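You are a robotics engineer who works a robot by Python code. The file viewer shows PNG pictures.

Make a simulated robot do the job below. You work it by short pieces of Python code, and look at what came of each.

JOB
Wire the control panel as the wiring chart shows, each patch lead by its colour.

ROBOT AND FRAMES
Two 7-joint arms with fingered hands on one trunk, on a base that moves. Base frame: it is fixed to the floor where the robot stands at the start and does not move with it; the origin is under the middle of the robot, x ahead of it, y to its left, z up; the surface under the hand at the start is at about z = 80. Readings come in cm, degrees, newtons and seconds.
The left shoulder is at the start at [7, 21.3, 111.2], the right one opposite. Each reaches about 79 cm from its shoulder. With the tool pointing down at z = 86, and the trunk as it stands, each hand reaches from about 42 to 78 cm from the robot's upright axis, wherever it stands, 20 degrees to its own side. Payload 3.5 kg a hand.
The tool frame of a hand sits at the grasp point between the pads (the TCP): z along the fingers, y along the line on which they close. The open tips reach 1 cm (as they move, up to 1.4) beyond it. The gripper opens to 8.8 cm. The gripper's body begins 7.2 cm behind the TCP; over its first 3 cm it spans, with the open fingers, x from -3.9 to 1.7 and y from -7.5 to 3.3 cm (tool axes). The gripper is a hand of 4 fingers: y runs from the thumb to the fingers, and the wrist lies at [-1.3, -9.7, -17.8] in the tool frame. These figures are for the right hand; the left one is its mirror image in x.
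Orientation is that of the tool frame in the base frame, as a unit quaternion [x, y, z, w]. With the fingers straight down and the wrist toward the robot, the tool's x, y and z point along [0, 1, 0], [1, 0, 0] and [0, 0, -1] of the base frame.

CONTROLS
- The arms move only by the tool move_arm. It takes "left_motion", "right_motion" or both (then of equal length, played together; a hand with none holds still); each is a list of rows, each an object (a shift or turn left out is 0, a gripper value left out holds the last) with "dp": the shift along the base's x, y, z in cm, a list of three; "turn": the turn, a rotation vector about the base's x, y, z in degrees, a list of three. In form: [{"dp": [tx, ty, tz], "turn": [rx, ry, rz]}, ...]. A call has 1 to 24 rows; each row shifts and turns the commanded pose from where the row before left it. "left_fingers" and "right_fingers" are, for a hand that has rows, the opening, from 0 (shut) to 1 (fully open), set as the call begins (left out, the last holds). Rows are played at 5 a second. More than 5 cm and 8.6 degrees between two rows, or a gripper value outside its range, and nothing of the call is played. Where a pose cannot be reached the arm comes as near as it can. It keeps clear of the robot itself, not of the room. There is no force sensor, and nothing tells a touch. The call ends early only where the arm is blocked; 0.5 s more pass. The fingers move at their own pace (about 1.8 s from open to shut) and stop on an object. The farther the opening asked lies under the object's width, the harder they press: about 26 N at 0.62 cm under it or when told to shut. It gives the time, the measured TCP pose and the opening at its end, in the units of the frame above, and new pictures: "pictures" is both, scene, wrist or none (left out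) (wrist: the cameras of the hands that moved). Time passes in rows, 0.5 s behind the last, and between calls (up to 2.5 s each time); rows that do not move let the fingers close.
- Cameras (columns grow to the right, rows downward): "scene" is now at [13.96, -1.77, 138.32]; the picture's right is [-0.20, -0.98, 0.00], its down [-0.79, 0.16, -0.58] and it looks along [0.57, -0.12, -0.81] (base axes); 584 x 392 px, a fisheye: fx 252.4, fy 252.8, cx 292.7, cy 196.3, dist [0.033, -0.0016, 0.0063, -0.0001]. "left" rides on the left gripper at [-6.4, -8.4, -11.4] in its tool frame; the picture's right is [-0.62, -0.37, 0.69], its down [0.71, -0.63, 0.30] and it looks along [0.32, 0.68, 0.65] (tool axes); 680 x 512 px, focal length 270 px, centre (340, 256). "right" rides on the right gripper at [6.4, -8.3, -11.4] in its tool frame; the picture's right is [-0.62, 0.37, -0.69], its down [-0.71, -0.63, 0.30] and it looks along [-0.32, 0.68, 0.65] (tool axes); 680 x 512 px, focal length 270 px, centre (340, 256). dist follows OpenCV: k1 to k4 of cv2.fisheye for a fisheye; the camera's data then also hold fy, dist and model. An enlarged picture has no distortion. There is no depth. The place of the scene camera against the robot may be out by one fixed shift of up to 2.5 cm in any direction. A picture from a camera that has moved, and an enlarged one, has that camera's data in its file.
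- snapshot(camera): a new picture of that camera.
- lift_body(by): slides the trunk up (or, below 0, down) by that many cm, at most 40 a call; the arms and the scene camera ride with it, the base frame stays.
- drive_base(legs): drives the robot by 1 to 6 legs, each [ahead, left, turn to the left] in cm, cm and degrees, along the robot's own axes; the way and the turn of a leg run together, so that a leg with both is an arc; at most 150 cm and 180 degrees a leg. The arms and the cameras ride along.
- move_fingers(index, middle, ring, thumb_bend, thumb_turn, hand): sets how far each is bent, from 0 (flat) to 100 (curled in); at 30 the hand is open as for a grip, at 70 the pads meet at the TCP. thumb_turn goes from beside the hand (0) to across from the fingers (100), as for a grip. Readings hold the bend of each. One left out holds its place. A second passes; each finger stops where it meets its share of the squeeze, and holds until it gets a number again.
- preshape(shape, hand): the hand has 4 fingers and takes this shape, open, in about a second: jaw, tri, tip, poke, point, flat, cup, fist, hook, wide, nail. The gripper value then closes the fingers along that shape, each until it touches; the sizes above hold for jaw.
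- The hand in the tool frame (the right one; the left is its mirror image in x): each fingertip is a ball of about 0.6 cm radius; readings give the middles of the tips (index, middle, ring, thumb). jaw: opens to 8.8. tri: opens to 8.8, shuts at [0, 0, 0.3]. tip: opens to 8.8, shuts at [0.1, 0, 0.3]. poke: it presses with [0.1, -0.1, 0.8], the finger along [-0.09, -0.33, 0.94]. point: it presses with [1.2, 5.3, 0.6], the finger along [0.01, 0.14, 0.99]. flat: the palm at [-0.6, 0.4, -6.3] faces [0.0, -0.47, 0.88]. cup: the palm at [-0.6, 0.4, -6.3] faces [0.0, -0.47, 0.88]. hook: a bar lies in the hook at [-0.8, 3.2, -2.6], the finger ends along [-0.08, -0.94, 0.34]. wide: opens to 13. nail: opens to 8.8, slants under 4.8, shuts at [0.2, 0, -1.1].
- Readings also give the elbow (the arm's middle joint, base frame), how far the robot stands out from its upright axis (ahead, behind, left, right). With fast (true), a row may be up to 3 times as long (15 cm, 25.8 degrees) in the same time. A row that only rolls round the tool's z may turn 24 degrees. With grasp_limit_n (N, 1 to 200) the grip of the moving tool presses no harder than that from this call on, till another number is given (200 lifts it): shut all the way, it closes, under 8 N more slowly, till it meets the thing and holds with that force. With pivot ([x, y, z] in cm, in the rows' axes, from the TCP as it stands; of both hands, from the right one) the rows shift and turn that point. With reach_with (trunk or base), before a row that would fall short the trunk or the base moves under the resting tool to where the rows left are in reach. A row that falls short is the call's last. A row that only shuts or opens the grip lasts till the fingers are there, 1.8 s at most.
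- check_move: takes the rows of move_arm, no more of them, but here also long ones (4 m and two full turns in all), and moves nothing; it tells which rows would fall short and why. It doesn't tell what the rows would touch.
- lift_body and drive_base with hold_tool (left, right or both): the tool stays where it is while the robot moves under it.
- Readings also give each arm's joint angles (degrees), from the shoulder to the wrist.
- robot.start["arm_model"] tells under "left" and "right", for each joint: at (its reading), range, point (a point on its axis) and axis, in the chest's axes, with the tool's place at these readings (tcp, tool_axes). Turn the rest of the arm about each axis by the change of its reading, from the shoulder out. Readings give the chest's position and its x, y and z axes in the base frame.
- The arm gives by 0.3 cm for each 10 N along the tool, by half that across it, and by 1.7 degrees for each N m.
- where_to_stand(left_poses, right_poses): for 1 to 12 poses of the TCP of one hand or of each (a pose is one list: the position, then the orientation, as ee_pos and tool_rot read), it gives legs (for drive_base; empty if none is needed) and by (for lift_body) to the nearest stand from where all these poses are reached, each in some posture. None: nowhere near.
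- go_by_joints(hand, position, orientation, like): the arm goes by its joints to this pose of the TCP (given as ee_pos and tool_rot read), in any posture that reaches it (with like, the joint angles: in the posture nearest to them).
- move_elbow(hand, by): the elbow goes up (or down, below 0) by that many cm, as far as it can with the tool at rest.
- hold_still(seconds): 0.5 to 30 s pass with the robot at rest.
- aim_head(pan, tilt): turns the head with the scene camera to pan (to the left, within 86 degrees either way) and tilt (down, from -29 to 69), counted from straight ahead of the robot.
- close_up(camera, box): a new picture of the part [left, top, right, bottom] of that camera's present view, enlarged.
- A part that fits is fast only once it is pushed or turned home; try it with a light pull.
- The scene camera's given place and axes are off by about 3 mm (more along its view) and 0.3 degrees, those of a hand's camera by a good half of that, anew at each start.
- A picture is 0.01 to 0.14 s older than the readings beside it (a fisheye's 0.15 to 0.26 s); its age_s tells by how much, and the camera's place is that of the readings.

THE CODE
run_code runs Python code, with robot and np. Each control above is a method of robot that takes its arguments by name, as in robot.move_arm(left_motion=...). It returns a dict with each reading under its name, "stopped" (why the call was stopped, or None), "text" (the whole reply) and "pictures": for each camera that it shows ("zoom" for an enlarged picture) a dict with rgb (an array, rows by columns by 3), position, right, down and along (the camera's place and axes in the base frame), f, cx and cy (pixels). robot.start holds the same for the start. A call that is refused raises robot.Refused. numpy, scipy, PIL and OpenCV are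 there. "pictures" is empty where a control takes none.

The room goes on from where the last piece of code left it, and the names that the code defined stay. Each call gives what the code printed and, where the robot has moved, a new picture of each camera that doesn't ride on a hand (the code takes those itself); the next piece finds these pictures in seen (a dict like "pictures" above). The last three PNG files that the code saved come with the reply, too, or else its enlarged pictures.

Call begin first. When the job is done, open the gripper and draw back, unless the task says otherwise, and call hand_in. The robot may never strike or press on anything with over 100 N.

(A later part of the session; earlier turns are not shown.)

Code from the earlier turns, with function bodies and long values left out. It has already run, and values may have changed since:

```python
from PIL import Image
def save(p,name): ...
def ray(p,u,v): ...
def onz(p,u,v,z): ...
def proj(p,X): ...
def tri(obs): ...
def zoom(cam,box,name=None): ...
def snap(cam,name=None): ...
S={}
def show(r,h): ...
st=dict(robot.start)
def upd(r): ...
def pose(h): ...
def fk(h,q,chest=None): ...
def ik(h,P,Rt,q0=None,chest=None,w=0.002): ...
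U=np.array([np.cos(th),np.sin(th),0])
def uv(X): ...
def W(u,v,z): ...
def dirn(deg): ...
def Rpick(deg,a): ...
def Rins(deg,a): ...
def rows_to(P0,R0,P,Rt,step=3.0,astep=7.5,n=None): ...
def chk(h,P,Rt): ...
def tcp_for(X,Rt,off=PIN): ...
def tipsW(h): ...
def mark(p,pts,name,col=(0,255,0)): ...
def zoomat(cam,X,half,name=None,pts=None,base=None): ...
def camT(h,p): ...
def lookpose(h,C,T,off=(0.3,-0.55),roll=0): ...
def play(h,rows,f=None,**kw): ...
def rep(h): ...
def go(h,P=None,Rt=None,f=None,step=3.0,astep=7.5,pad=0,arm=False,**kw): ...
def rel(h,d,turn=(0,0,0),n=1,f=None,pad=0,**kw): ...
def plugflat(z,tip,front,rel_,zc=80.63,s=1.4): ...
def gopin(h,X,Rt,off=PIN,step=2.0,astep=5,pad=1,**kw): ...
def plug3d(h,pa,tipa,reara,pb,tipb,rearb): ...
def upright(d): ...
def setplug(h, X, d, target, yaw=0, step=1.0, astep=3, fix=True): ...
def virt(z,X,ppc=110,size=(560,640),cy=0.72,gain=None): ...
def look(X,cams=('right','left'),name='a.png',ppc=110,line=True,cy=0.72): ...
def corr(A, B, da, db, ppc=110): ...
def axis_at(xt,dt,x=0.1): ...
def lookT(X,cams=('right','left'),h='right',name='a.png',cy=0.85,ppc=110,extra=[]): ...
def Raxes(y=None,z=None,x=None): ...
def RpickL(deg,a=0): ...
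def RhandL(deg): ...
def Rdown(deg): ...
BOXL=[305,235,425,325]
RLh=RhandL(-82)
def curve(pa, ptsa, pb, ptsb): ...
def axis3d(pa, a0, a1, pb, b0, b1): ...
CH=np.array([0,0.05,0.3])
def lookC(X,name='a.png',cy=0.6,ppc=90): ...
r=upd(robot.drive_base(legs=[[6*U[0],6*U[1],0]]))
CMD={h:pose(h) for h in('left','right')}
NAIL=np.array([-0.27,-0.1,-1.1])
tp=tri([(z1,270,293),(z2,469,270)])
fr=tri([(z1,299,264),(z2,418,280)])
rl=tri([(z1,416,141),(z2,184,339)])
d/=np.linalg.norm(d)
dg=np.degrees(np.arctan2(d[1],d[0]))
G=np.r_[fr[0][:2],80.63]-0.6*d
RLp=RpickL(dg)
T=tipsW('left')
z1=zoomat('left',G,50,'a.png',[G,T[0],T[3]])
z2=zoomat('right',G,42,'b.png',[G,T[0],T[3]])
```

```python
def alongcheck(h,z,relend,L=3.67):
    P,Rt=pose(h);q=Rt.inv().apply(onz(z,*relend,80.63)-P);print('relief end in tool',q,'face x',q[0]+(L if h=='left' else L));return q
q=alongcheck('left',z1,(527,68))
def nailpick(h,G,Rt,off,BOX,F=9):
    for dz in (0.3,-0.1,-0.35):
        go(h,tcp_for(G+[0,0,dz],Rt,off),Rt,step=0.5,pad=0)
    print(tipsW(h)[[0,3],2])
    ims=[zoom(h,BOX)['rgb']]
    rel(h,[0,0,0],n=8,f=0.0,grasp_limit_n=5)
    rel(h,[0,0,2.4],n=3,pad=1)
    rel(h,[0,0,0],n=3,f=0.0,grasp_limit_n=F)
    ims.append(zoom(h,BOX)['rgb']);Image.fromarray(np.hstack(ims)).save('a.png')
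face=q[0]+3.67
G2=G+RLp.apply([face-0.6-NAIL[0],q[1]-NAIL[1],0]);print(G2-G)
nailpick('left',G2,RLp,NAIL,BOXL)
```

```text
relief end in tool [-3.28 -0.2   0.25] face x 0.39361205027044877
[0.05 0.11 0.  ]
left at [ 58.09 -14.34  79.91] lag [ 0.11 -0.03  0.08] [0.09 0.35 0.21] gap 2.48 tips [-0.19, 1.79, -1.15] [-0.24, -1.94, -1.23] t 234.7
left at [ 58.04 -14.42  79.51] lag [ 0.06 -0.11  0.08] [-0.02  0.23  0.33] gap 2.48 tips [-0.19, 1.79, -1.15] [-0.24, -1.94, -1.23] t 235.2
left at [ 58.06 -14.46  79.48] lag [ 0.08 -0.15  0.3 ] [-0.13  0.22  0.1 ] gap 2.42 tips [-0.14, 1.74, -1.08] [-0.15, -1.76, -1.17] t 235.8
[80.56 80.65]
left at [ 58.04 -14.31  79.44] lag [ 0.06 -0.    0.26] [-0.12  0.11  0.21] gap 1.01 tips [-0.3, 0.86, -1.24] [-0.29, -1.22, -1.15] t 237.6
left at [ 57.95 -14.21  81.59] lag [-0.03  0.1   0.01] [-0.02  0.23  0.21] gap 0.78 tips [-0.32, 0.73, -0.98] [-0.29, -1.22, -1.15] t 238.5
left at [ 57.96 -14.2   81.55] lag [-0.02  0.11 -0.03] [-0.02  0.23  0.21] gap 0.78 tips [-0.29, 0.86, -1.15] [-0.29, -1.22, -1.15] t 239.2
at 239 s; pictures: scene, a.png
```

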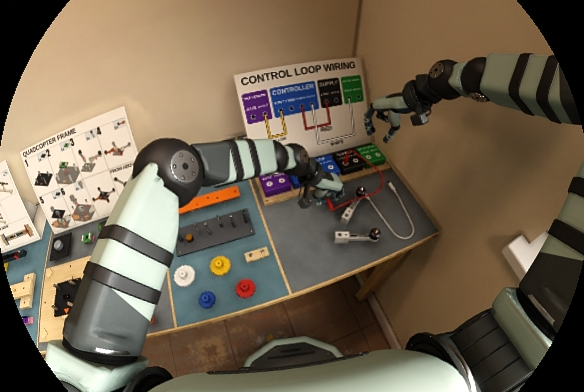

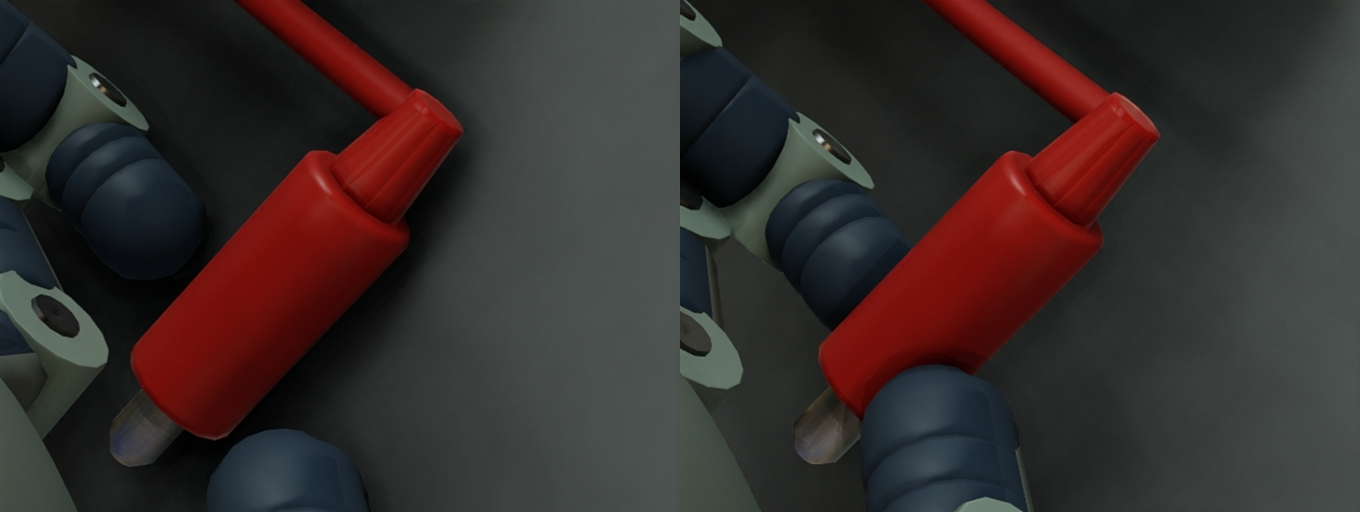

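```python
gopin('right',W(55,-36,106),Rdown(50),step=3)
rel('left',[0,0,6],n=4)
HO=W(54,-24,92.5)
gopin('left',HO,RLh,off=NAIL,step=2,astep=5,pad=5)
wl=snap('left','a.png');wr=snap('right','b.png');zs=zoom('scene',[280,120,400,240],'c.png')
```

```text
right at [ 61.58 -23.7  106.28] lag [ 0.12 -0.13 -0.05] [-0.03  0.25 -0.24] gap 2.76 tips [0.79, 1.98, 0.31] [0.08, -2.01, 0.2] t 241.1
   q [152.  26.   4.  87. -11. -45. -54.] elbow uv [ 20.29 -37.87 133.33]
left at [ 58.01 -14.35  87.59] lag [ 0.03 -0.04  0.01] [ 0.22  0.13 -0.25] gap 0.77 tips [-0.29, 0.86, -1.15] [-0.29, -1.22, -1.15] t 242.3
left at [ 58.12 -13.    92.08] lag [ 0.01  0.07 -0.15] [ 0.06 -0.05 -0.14] gap 0.71 tips [-0.5, 0.79, -1.12] [-0.4, -1.2, -1.13] t 248.6
   q [ 68.  19.  71.  95. -38.  27. -27.] elbow uv [44.59 20.62 99.39]
at 249 s; pictures: scene, a.png, b.png, c.png
```

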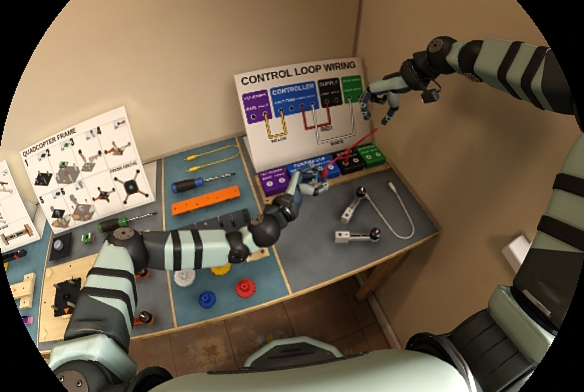

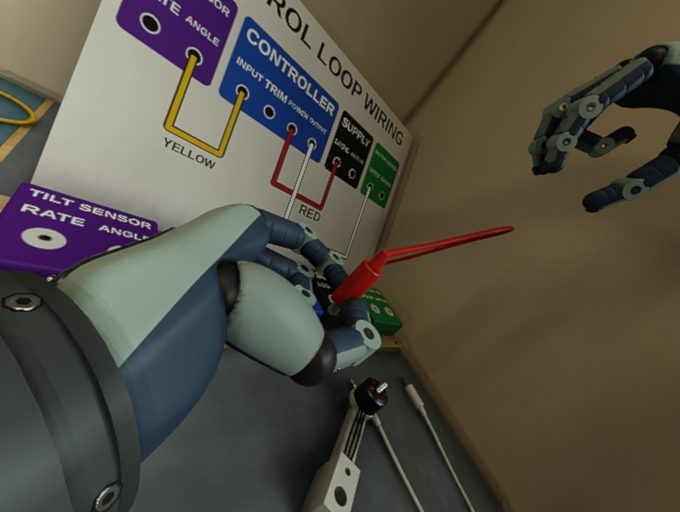

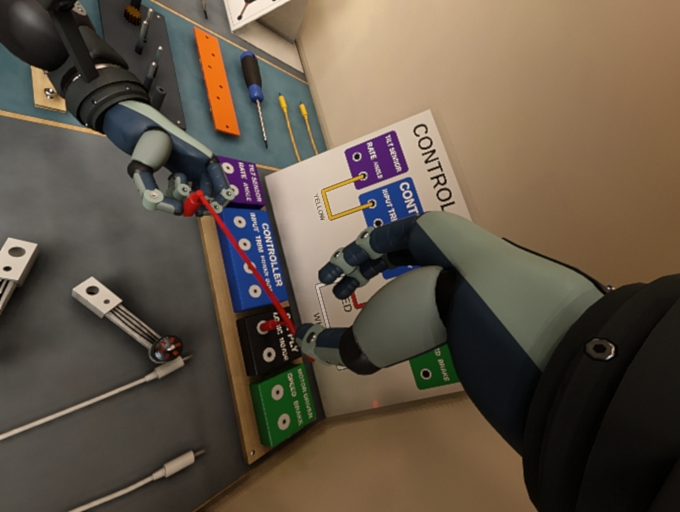

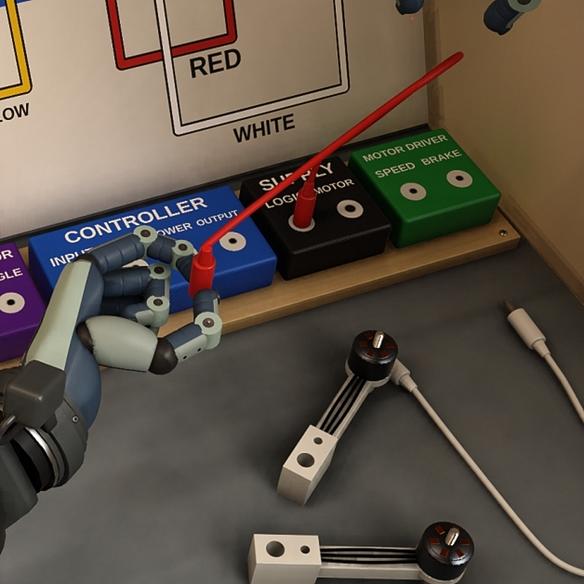

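```python
for n,a,b in [('relief end',(384,255),(200,194))]: print(n,uv(tri([(wl,*a),(wr,*b)])[0]))
curve(wl,[(410,251),(450,244),(480,236)],wr,[(200,194),(250,265),(298,333)])
Xp=HO+[0,0,0.3]
A,B=look(Xp,name='a.png',cy=0.7,line=False)
```

```text
relief end [ 54.3  -23.89  95.44]
(410, 251) [ 53.81 -24.49  96.46] [0.11, 0.11]
(450, 244) [ 53.1  -25.36  97.98] [0.05, 0.05]
(480, 236) [ 52.63 -25.98  99.12] [0.06, 0.06]
at 249 s; pictures: a.png
```

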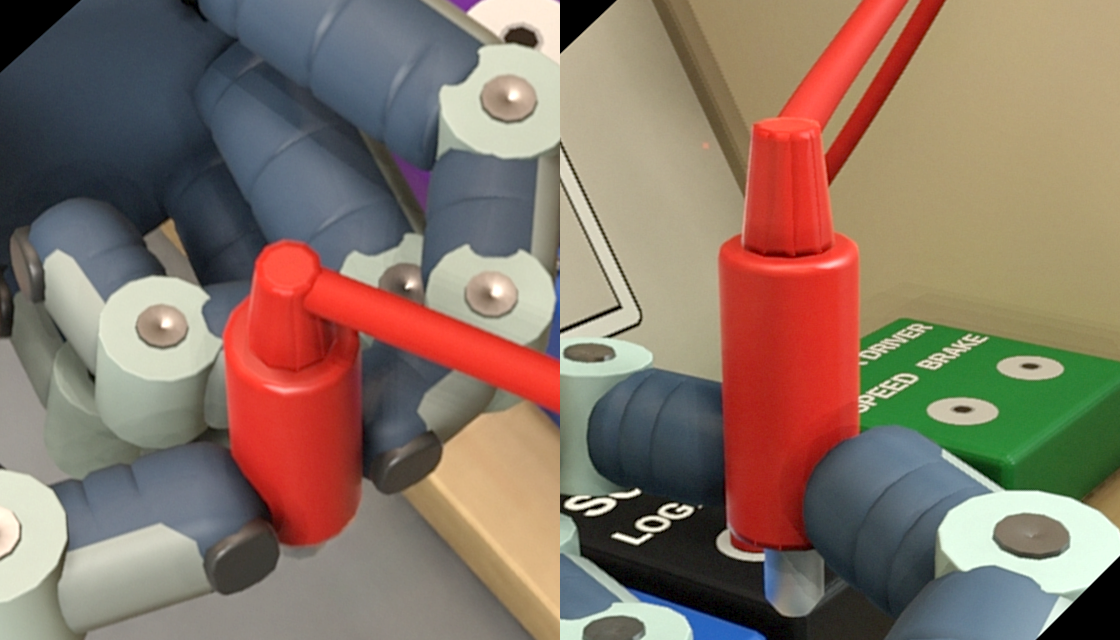

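```python
Xr,d=axis3d(A,(300,520),(289,263),B,(235,600),(226,125))
_,dc=axis3d(A,(560,375),(318,293),B,(325,0),(240,118));print('cord az',np.degrees(np.arctan2(dc[1],dc[0])),'elev',np.degrees(np.arcsin(dc[2])))
RH=upright(d).inv()*Rdown(42)
Gc=Xr+d*(3.67-1.95)
gopin('right',Gc+RH.apply([0,0,-6]),RH,off=CH,f=0.3,step=2)
gopin('right',Gc+RH.apply([0,0,-0.6]),RH,off=CH,step=0.9)
A,B=lookC(Gc)
```

```text
rear [ 58.11 -11.81  95.63] [ 54.28 -23.87  95.63] [0.18, 0.18] dir [ 0.02 -0.02 -1.  ] tilt 1.8 cond 0.94
rear [ 58.23 -12.14  95.61] [ 54.33 -24.22  95.61] [0.22, 0.22] dir [ 0.76 -0.27 -0.59] tilt 53.5 cond 0.08
cord az -19.415834901450218 elev -36.48908362199344
right at [ 58.2  -11.71 100.25] lag [0.22 0.02 0.04] [-0.3   0.33  0.35] gap 2.76 tips [0.79, 1.98, 0.31] [0.08, -2.01, 0.2] t 251.2
   q [153.  14.  12. 108.  -5. -17. -40.] elbow uv [ 22.31 -31.79 135.29]
right at [ 58.21 -11.92  94.83] lag [ 0.13 -0.06  0.02] [-0.36  0.48  0.34] gap 2.76 tips [0.79, 1.98, 0.31] [0.08, -2.01, 0.2] t 253.0
   q [146.  14.  11. 110.  -6.  -9. -44.] elbow uv [ 25.11 -32.77 133.37]
at 253 s; pictures: scene, a.png
```

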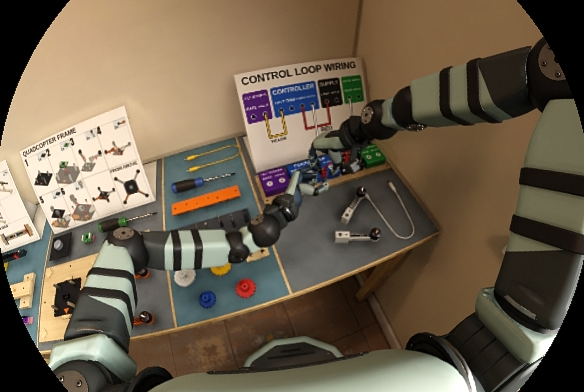

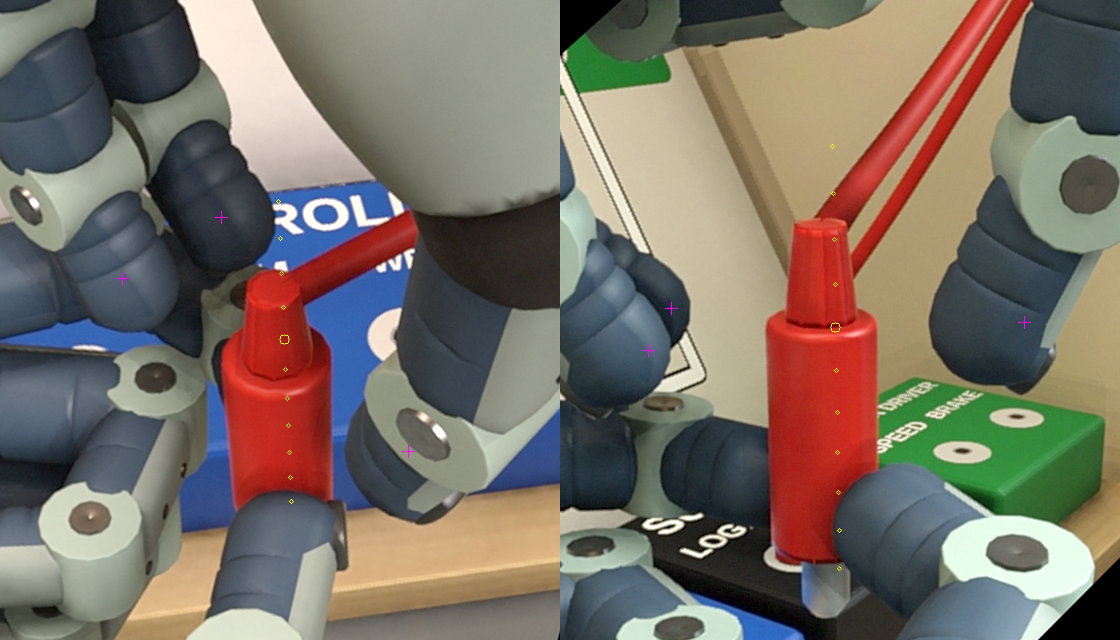

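```python
c=corr(A,B,-8,22,ppc=90)
rel('right',c+0.6*d,n=2)
rel('right',[0,0,0],n=8,f=0.025,grasp_limit_n=7)
A,B=lookC(Gc);print(st['right_fingertips'],st['right_bend'])
```

```text
corr [-0.42  0.07]
right at [ 57.78 -11.93  94.13] lag [ 0.11 -0.12 -0.08] [-0.3   0.33  0.35] gap 2.76 tips [0.79, 1.98, 0.31] [0.08, -2.01, 0.2] t 253.9
right at [ 57.81 -11.94  94.1 ] lag [ 0.14 -0.13 -0.11] [-0.3   0.33  0.35] gap 0.67 tips [0.61, 0.7, 0.3] [0.02, -1.2, 0.3] t 256.4
[[0.61, 0.7, 0.3], [-0.66, 0.78, 0.35], [-2.09, -0.52, -5.29], [0.02, -1.2, 0.3]] [70.0, 68.0, 100.0, 66.0, 100.0]
at 256 s; pictures: scene, a.png
```

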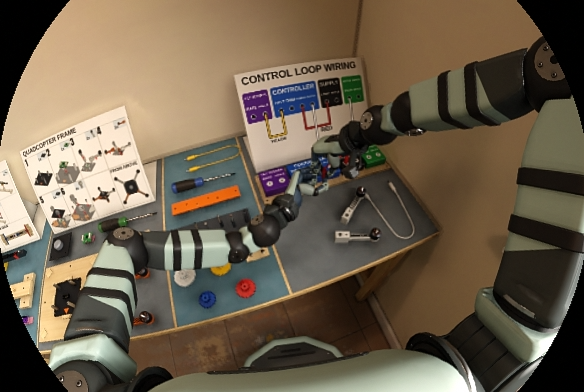

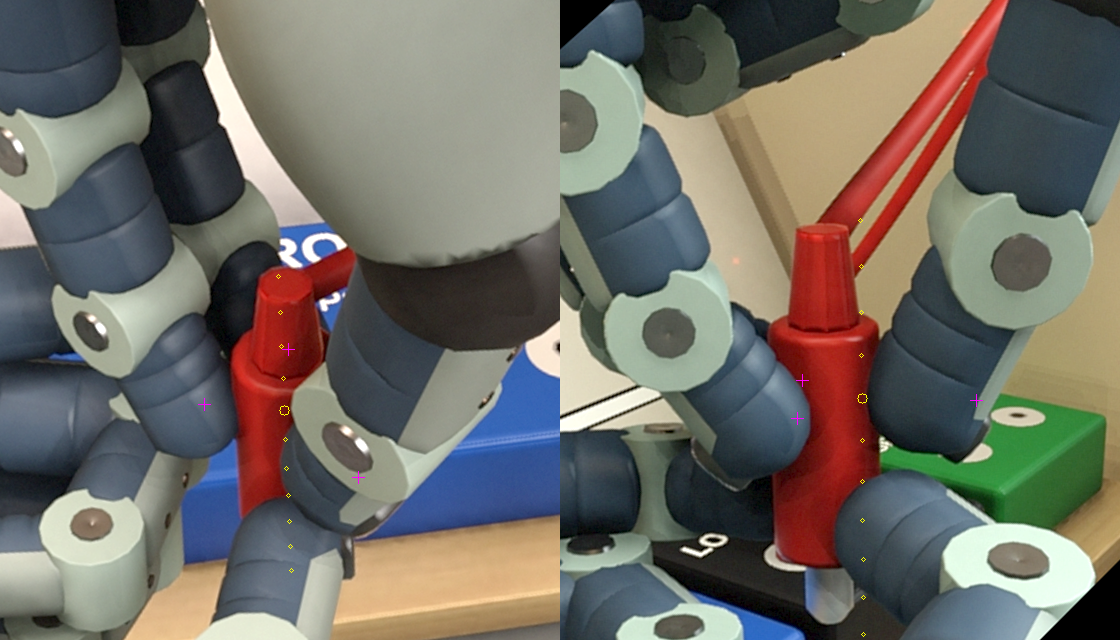

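```python
def releaseL():
    rel('left',[0,0,0],n=5,f=0.33)
    RL_=CMD['left'][1]
    rel('left',RL_.apply([0,0,-1.5])+[0,0,-0.8],n=2)
    rel('left',RL_.apply([0,0,-5]),n=3,pad=1)
releaseL()
upd(robot.hold_still(seconds=0.5));print(st['right_fingertips'],st['right_bend'])
A,B=lookC(Gc,name='b.png')
PLo,RLo=lookpose('left',W(56,-1,97),W(63.8,-28.3,84),off=(0.5,-0.3))
print(uv(PLo))
rel('left',[0,6,2],n=3)
go('left',PLo,RLo,arm=True)
TIPC=np.array([0,-0.1,0.3+1.9+0.88])
Rins_=Rdown(40)
gopin('right',S['POWER']+[0,0,6],Rins_,off=TIPC,step=1.5,astep=3)
gopin('right',S['POWER']+[0,0,1.2],Rins_,off=TIPC,step=1.0,astep=3,pad=3)
A,B=look(S['POWER'],name='a.png',cy=0.8,ppc=100);print(st['right_fingertips'],st['right_bend'])
```

```text
left at [ 58.14 -12.9   92.15] lag [ 0.03  0.17 -0.08] [ 0.06 -0.05 -0.14] gap 2.91 tips [-0.21, 2.03, -1.03] [-0.21, -2.16, -1.13] t 259.4
left at [ 57.78 -11.53  91.42] lag [-0.13  0.06 -0.01] [ 0.06 -0.05 -0.14] gap 2.91 tips [-0.21, 2.03, -1.03] [-0.21, -2.16, -1.13] t 260.2
left at [57.15 -6.69 91.5 ] lag [-0.06 -0.06  0.07] [ 0.06 -0.05 -0.14] gap 2.91 tips [-0.21, 2.03, -1.03] [-0.21, -2.16, -1.13] t 261.4
[[0.67, 0.68, 0.26], [-0.78, 0.74, 0.46], [-2.09, -0.39, -5.37], [-0.01, -0.98, 0.13]] [69.0, 68.0, 100.0, 65.0, 100.0]
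[66.85 -8.92 89.71]
left at [57.21 -0.53 93.57] lag [-0.    0.1   0.14] [ 0.06 -0.05 -0.14] gap 2.91 tips [-0.21, 2.03, -1.03] [-0.21, -2.16, -1.13] t 263.0
left at [67.26  5.58 89.68] lag [ 0.04  0.11 -0.03] [-0.13  0.29  0.05] gap 2.91 tips [-0.21, 2.03, -1.03] [-0.21, -2.16, -1.13] t 266.0
   q [104.  33.  50.  89.  -6.  -2. -69.] elbow uv [ 45.49  27.58 115.77]
right at [ 68.35 -14.04  92.91] lag [-0.07  0.01 -0.15] [-0.06  0.15  0.31] gap 0.59 tips [0.7, 0.75, 0.26] [0.0, -1.13, 0.22] t 268.6
   q [128.  14.  12.  80.  -9. -22. -42.] elbow uv [ 30.71 -33.64 126.76]
right at [ 68.41 -14.14  88.26] lag [-0.01 -0.09 -0.  ] [-0.06  0.15  0.31] gap 0.6 tips [0.71, 0.61, 0.29] [0.0, -1.13, 0.22] t 270.7
   q [122.  14.  12.  79. -10. -18. -44.] elbow uv [ 32.17 -33.82 124.2 ]
[[0.71, 0.61, 0.29], [-0.66, 0.73, 0.37], [-2.09, -0.39, -5.37], [0.0, -1.13, 0.22]] [70.0, 68.0, 100.0, 65.0, 100.0]
at 271 s; pictures: scene, b.png, a.png
```

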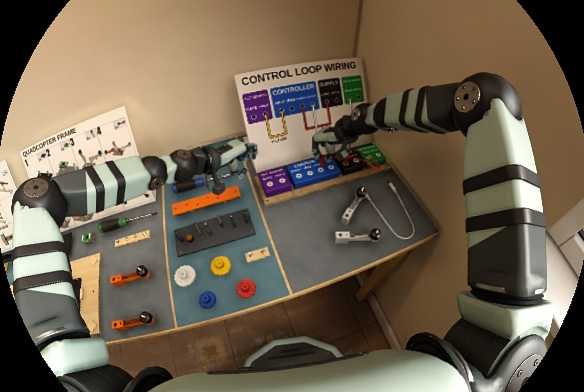

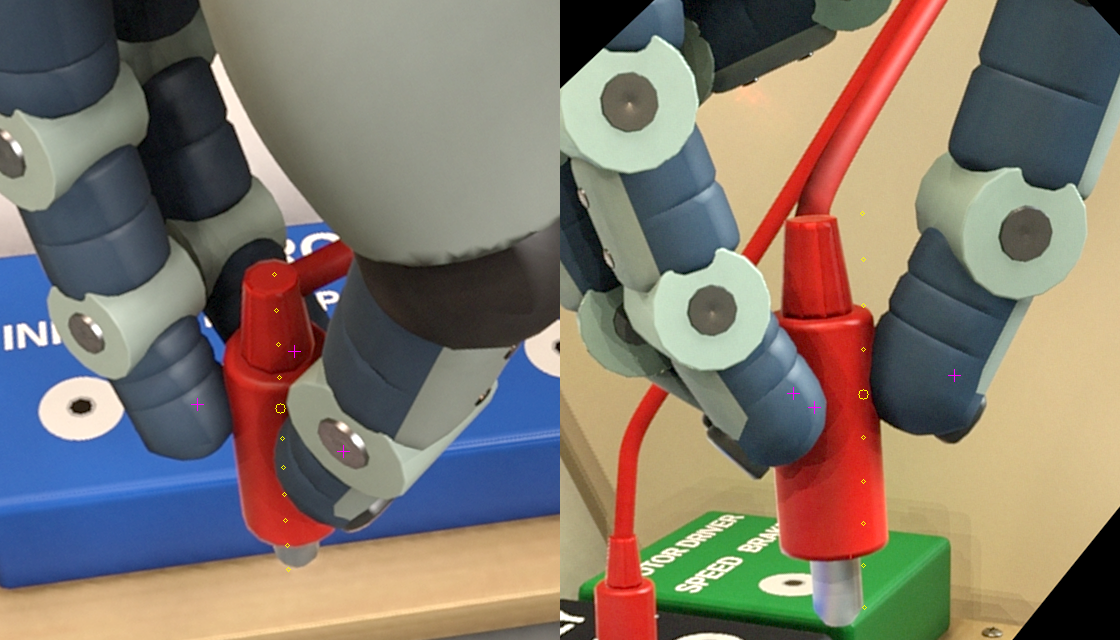

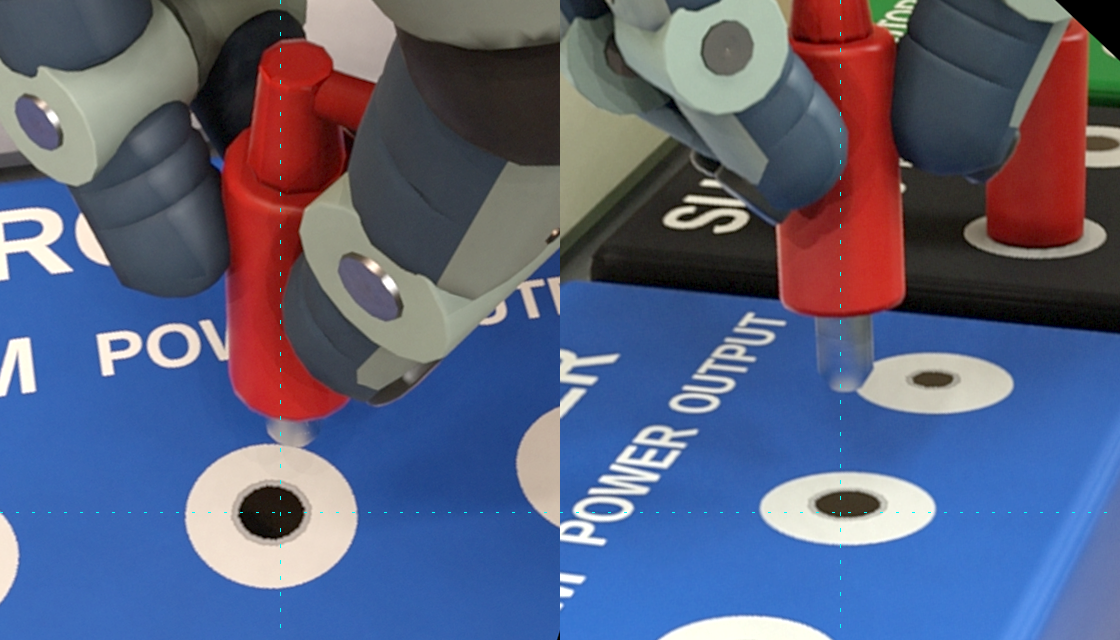

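```python
X,d,xt,dt=plug3d('right',A,(293,442),(296,66),B,(286,390),(274,42))
Hx,e=tri([(A,272,512),(B,288,503)]);print('hole',Hx,e)
setplug('right',X,d,Hx+[0,0,0.3])
A,B=look(Hx,name='a.png',cy=0.8,ppc=110)
```

```text
tip [ 68.33 -14.24  85.25] uv [ 63.75 -28.41  85.25] [0.02, 0.02] dir [-0.04 -0.   -1.  ] tilt 2.1 cond 0.89 | tool tip [-0.03 -0.12  3.01] dir [ 0.02 -0.03  1.  ] a 88.8
hole [ 68.23 -14.05  84.14] [0.01, 0.01]
right at [ 68.14 -13.99  87.44] lag [-0.07 -0.12 -0.02] [-0.09  0.27 -0.21] gap 0.6 tips [0.71, 0.61, 0.29] [0.0, -1.13, 0.22] t 271.1
   q [122.  14.  12.  82. -11. -13. -45.] elbow uv [ 32.16 -33.77 124.18]
at 271 s; pictures: scene, a.png
```

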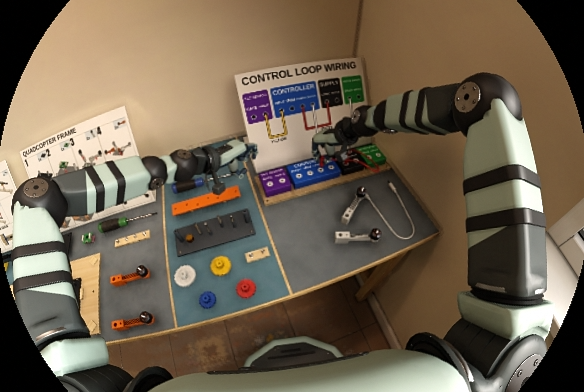

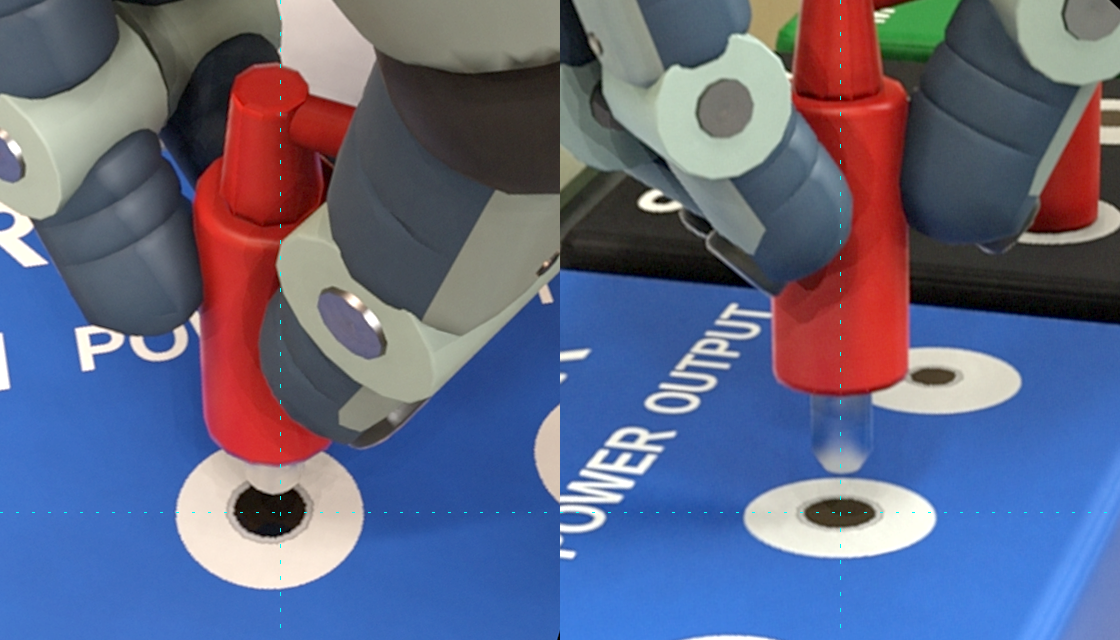

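```python
c=corr(A,B,-4,-1)
yR=CMD['right'][1].apply([0,1,0])
rel('right',c+[0,0,-0.3],n=2)
rel('right',np.array([0,0,-0.8])-0.06*yR,n=5,pad=1)
A,B=look(Hx,name='a.png',cy=0.8,ppc=110);print(st['right_fingertips'])
```

```text
corr [-0.01  0.04]
right at [ 68.31 -13.9   87.  ] lag [ 0.11 -0.07 -0.16] [-0.14  0.16  0.05] gap 0.6 tips [0.71, 0.61, 0.29] [0.0, -1.13, 0.22] t 271.7
right at [ 68.13 -13.94  86.58] lag [-0.03 -0.07  0.22] [-0.13 -0.09 -0.06] gap 0.61 tips [0.71, 0.61, 0.29] [0.1, -1.0, 0.16] t 273.1
[[0.71, 0.61, 0.29], [-0.8, 0.55, 0.28], [-2.19, -0.37, -5.53], [0.1, -1.0, 0.16]]
at 273 s; pictures: scene, a.png
```

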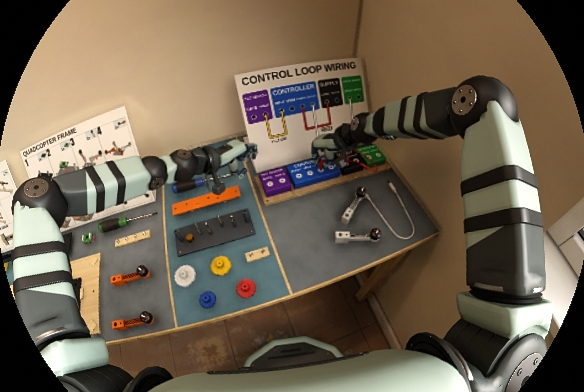

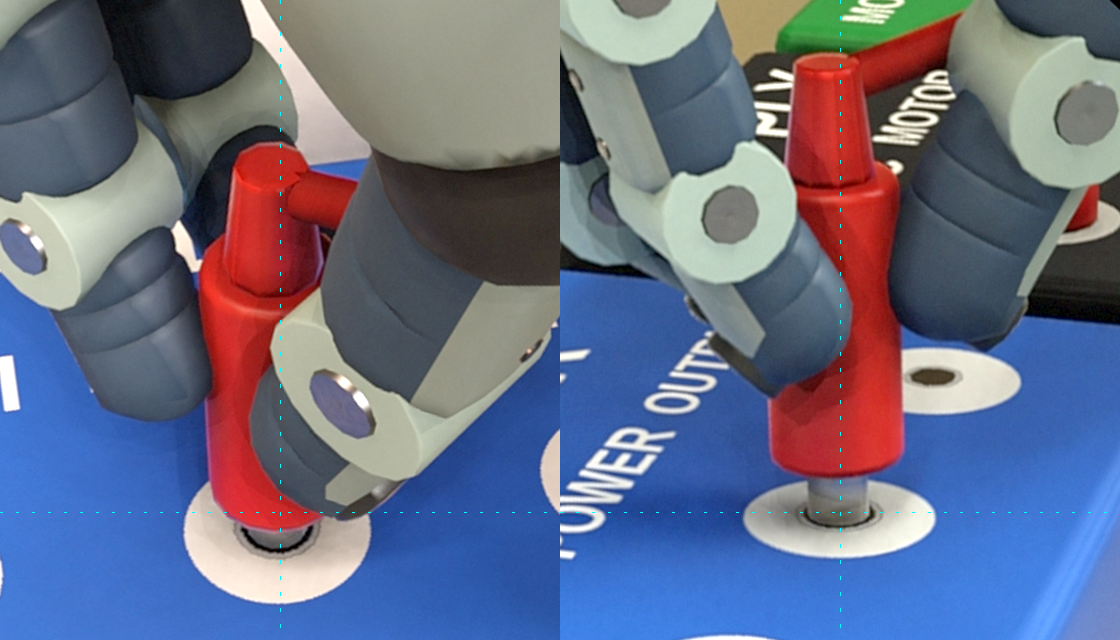

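```python
rel('right',np.array([0,0,-0.15])-0.07*yR,n=1,pad=1)
rel('right',np.array([0,0,0.35])+0.1*yR,n=2)
rel('right',[0,0,0],n=3,f=0.115)
rel('right',[0,0,1.5],n=4)
A,B=look(Hx,name='a.png',cy=0.85,ppc=100);print(st['right_fingertips'])
```

```text
right at [ 68.12 -13.93  86.53] lag [ 0.02 -0.02  0.33] [-0.03 -0.14 -0.06] gap 0.61 tips [0.71, 0.61, 0.29] [0.1, -1.0, 0.16] t 273.7
right at [ 68.17 -13.95  86.56] lag [-0.01 -0.1   0.  ] [-0.03  0.11 -0.06] gap 0.61 tips [0.71, 0.61, 0.29] [0.1, -1.0, 0.16] t 274.2
right at [ 68.3  -13.86  86.47] lag [ 0.12 -0.01 -0.09] [ 0.02  0.22 -0.21] gap 0.98 tips [0.7, 1.14, 0.32] [-0.05, -1.26, 0.38] t 275.3
right at [ 68.25 -13.94  88.06] lag [ 0.07 -0.09  0.  ] [ 0.02  0.22 -0.21] gap 0.9 tips [0.7, 1.14, 0.32] [-0.05, -1.26, 0.38] t 276.6
[[0.7, 1.14, 0.32], [-0.74, 1.14, 0.34], [-2.14, -0.62, -4.6], [-0.05, -1.26, 0.38]]
at 277 s; pictures: scene, a.png
```

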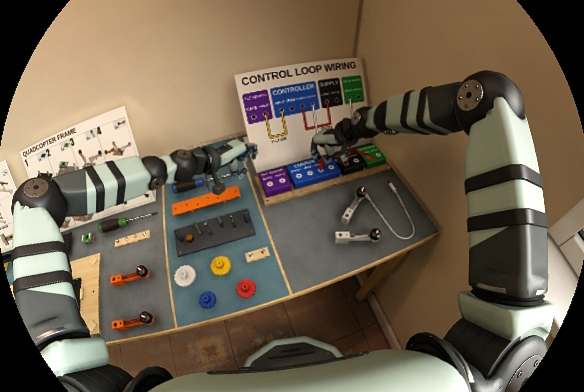

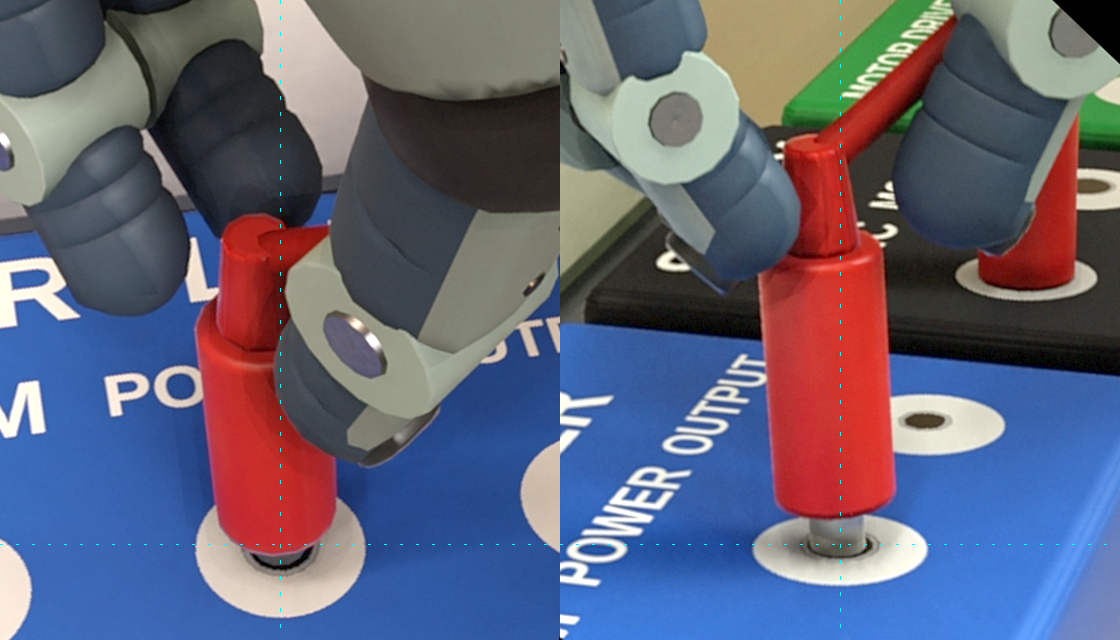

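```python
rel('right',[0,0,0],n=5,f=0.008,grasp_limit_n=12)
A,B=look(Hx,name='a.png',cy=0.85,ppc=100);print(st['right_fingertips'])
rel('right',np.array([0,0,-0.7])-0.12*yR,n=4,pad=1)
A,B=look(Hx,name='b.png',cy=0.85,ppc=100);print(st['right_fingertips'])
```

```text
right at [ 68.16 -14.01  88.03] lag [-0.02 -0.16 -0.03] [ 0.02  0.22 -0.16] gap 0.0 tips [0.55, -0.05, 0.18] [-0.16, 0.2, 0.13] t 279.1
[[0.55, -0.05, 0.18], [-0.95, 0.11, 0.17], [-2.14, -0.38, -5.38], [-0.16, 0.2, 0.13]]
right at [ 68.19 -14.12  87.73] lag [ 0.1  -0.19  0.38] [-0.13 -0.09 -0.31] gap 0.0 tips [0.56, -0.03, 0.16] [0.01, 0.28, 0.08] t 280.3
[[0.56, -0.03, 0.16], [-0.8, 0.07, 0.28], [-2.11, -0.49, -5.12], [0.01, 0.28, 0.08]]
at 280 s; pictures: scene, a.png, b.png
```

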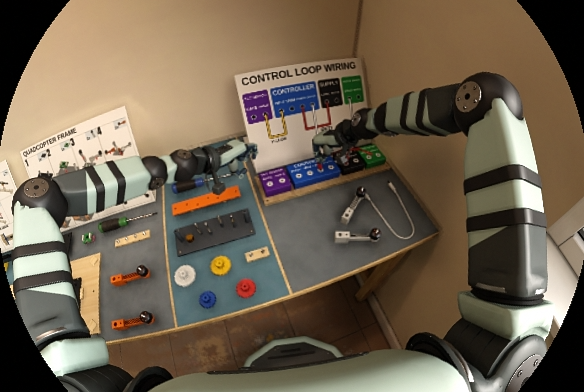

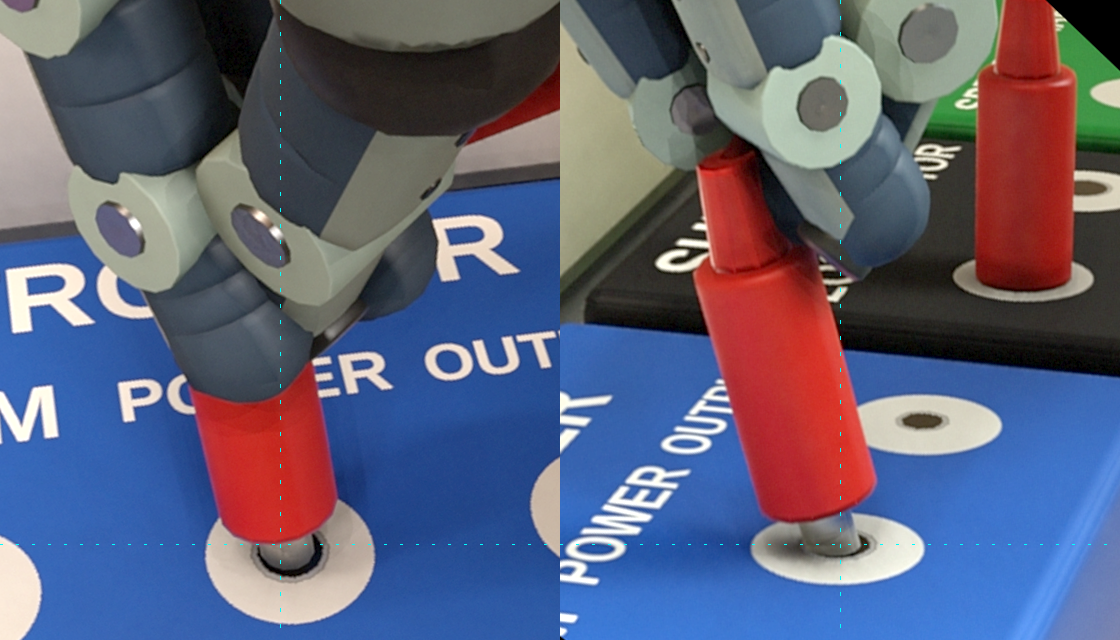

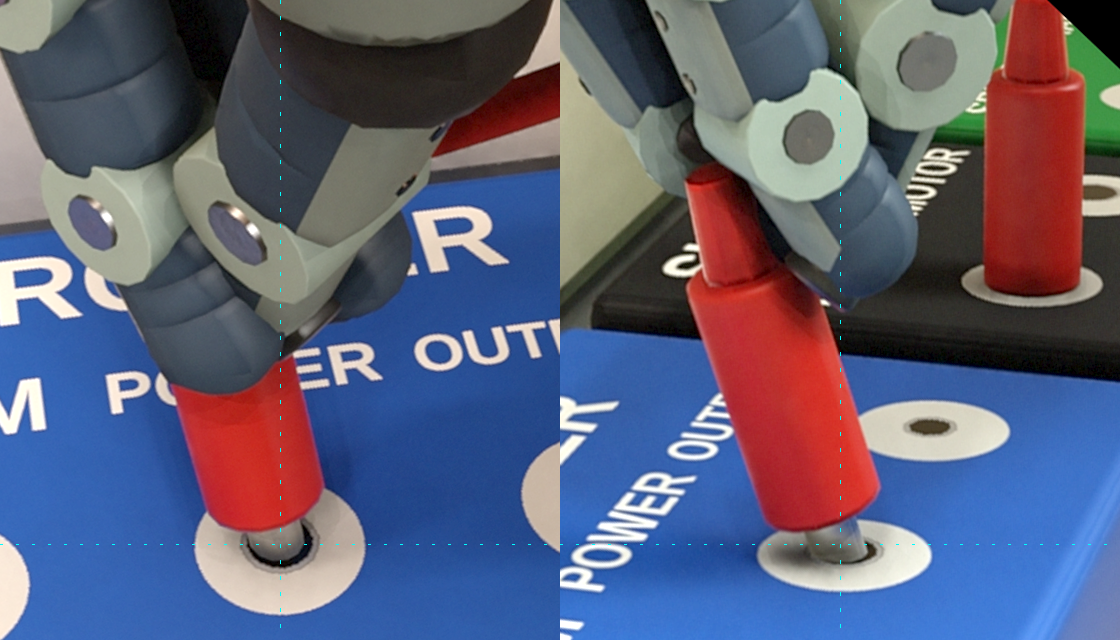

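```python
rel('right',np.array([0,0,0.45]),n=2,pad=1,grasp_limit_n=3)
A,B=look(Hx+[0,0,2],name='a.png',cy=0.7,ppc=60,line=False)
zs=zoomat('scene',Hx+[0,-2,4],30,'b.png')
print(st['right_fingertips'],st['right_bend'])
```

```text
right at [ 68.14 -14.    87.87] lag [ 0.05 -0.07  0.07] [ 0.07  0.07 -0.16] gap 0.0 tips [0.78, 0.08, 0.2] [0.02, 0.27, 0.14] t 281.4
[[0.78, 0.08, 0.2], [-0.81, 0.21, 0.26], [-2.08, -0.37, -5.21], [0.02, 0.27, 0.14]] [71.0, 71.0, 100.0, 70.0, 100.0]
at 281 s; pictures: scene, a.png, b.png
```

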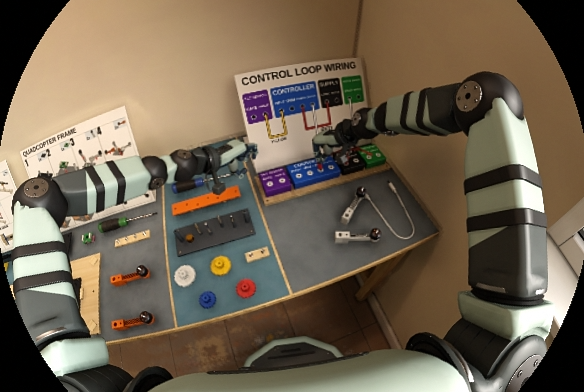

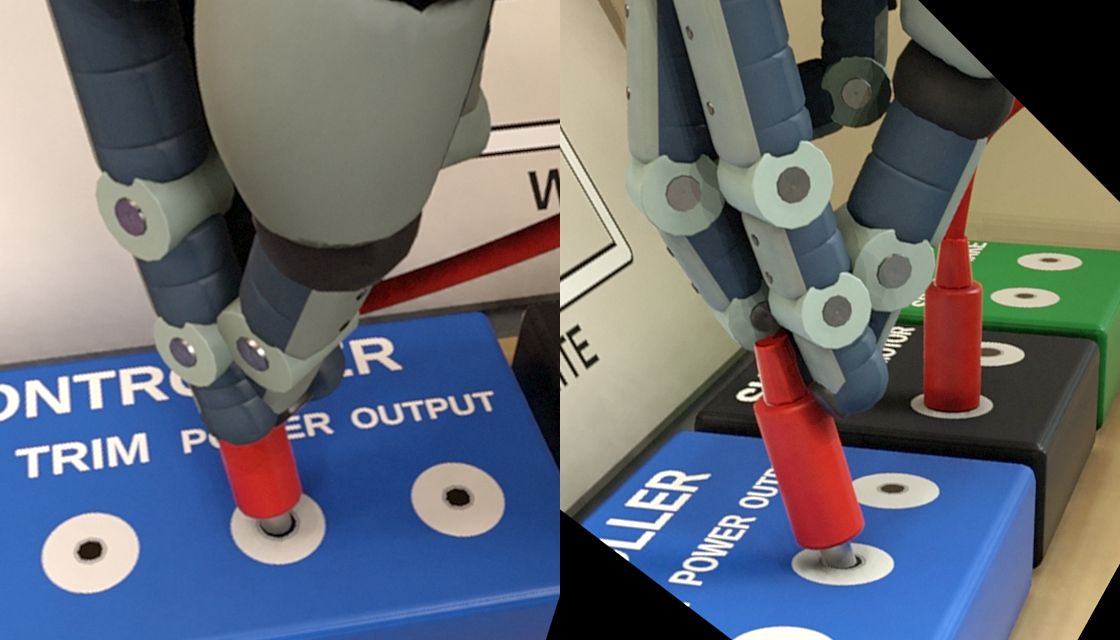

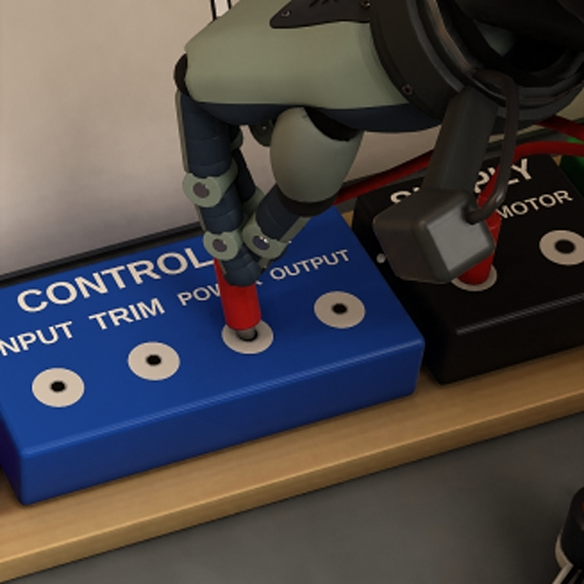

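```python
rel('right',-0.65*yR+[0,0,0.1],n=4,pad=2)
A,B=look(Hx+[0,0,1],name='a.png',cy=0.75,ppc=80,line=False)
```

```text
right at [ 67.75 -14.41  87.99] lag [ 0.16 -0.06  0.11] [ 0.07  0.07 -0.05] gap 0.0 tips [0.78, 0.08, 0.2] [0.14, 0.21, 0.15] t 282.8
at 283 s; pictures: scene, a.png
```

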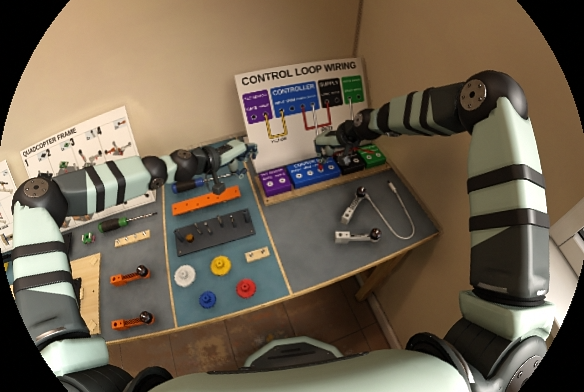

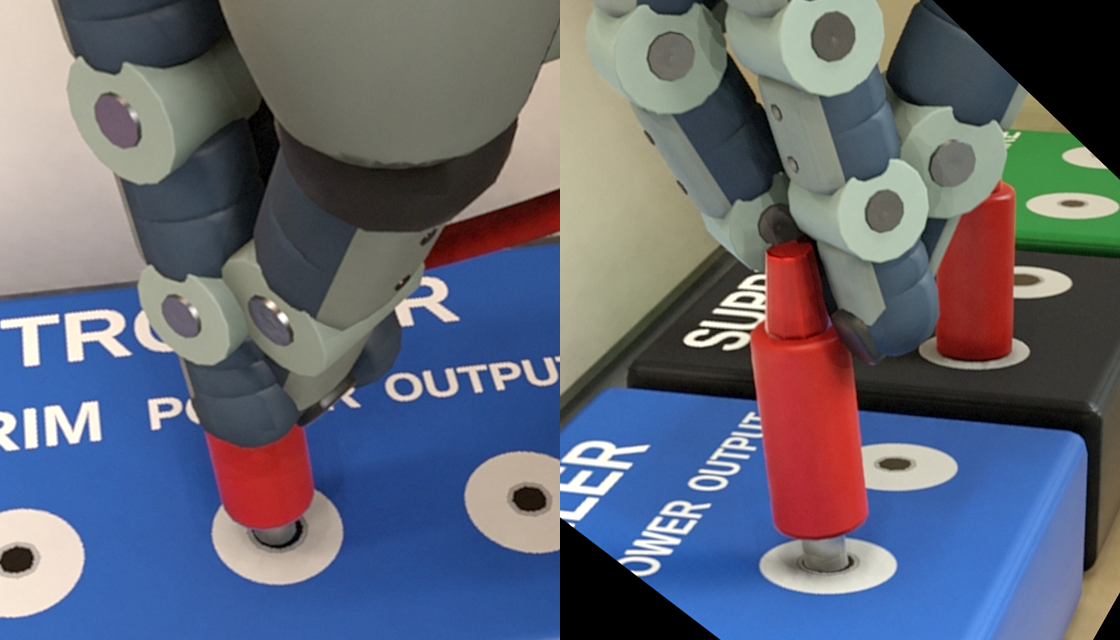

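```python
xR=CMD['right'][1].apply([1,0,0])
rel('right',-0.3*yR-0.15*xR+[0,0,0.2],n=2,pad=1)
upd(robot.move_fingers(thumb_bend=60,hand='right'));print(st['right_fingertips'],st['right_bend'],st['right_shape'])
A,B=look(Hx+[0,0,1],name='a.png',cy=0.75,ppc=80,line=False)
```

```text
right at [ 67.33 -14.63  88.13] lag [-0.13  0.02  0.05] [ 0.02  0.22 -0.16] gap 0.0 tips [0.72, 0.0, 0.29] [0.14, 0.21, 0.15] t 283.5
[[0.7, -0.19, 0.27], [-0.81, -0.05, 0.37], [-2.12, -0.47, -5.09], [-0.04, -0.01, 0.16]] [71.0, 72.0, 99.0, 70.0, 100.0] fingers
at 285 s; pictures: scene, a.png
```

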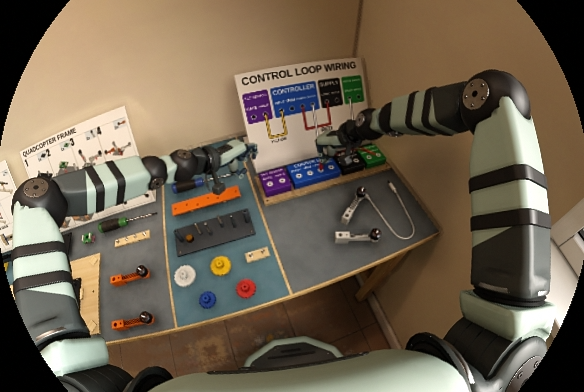

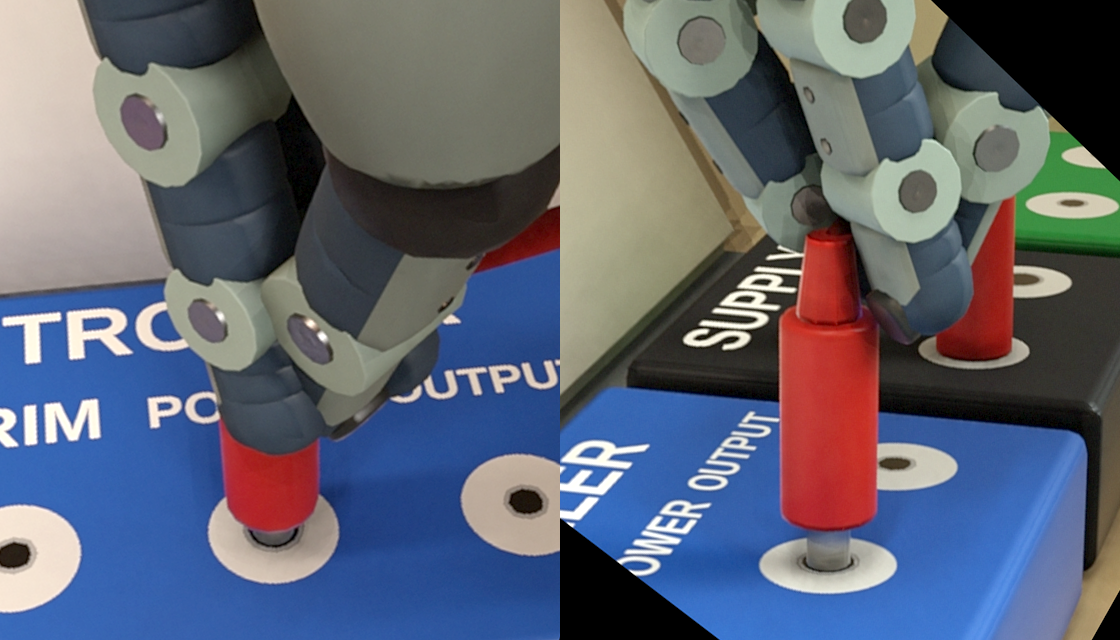

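```python
rel('right',[0,0,-0.3],n=2,pad=1)
print(st['right_fingertips'],st['right_bend'],st['right_shape'])
upd(robot.move_fingers(thumb_bend=55,hand='right'));print(st['right_fingertips'],st['right_bend'],st['right_shape'])
A,B=look(Hx+[0,0,1],name='a.png',cy=0.75,ppc=80,line=False)
```

```text
right at [ 67.4  -14.78  87.8 ] lag [-0.06 -0.13  0.02] [ 0.12  0.17 -0.05] gap 0.0 tips [0.76, -0.08, 0.22] [-0.04, -0.01, 0.16] t 285.3
[[0.76, -0.08, 0.22], [-0.85, -0.11, 0.26], [-2.12, -0.47, -5.09], [-0.04, -0.01, 0.16]] [71.0, 72.0, 99.0, 70.0, 100.0] fingers
[[0.76, -0.08, 0.22], [-0.85, -0.11, 0.26], [-2.12, -0.47, -5.09], [-0.08, -0.08, 0.23]] [71.0, 72.0, 99.0, 70.0, 100.0] fingers
at 286 s; pictures: scene, a.png
```

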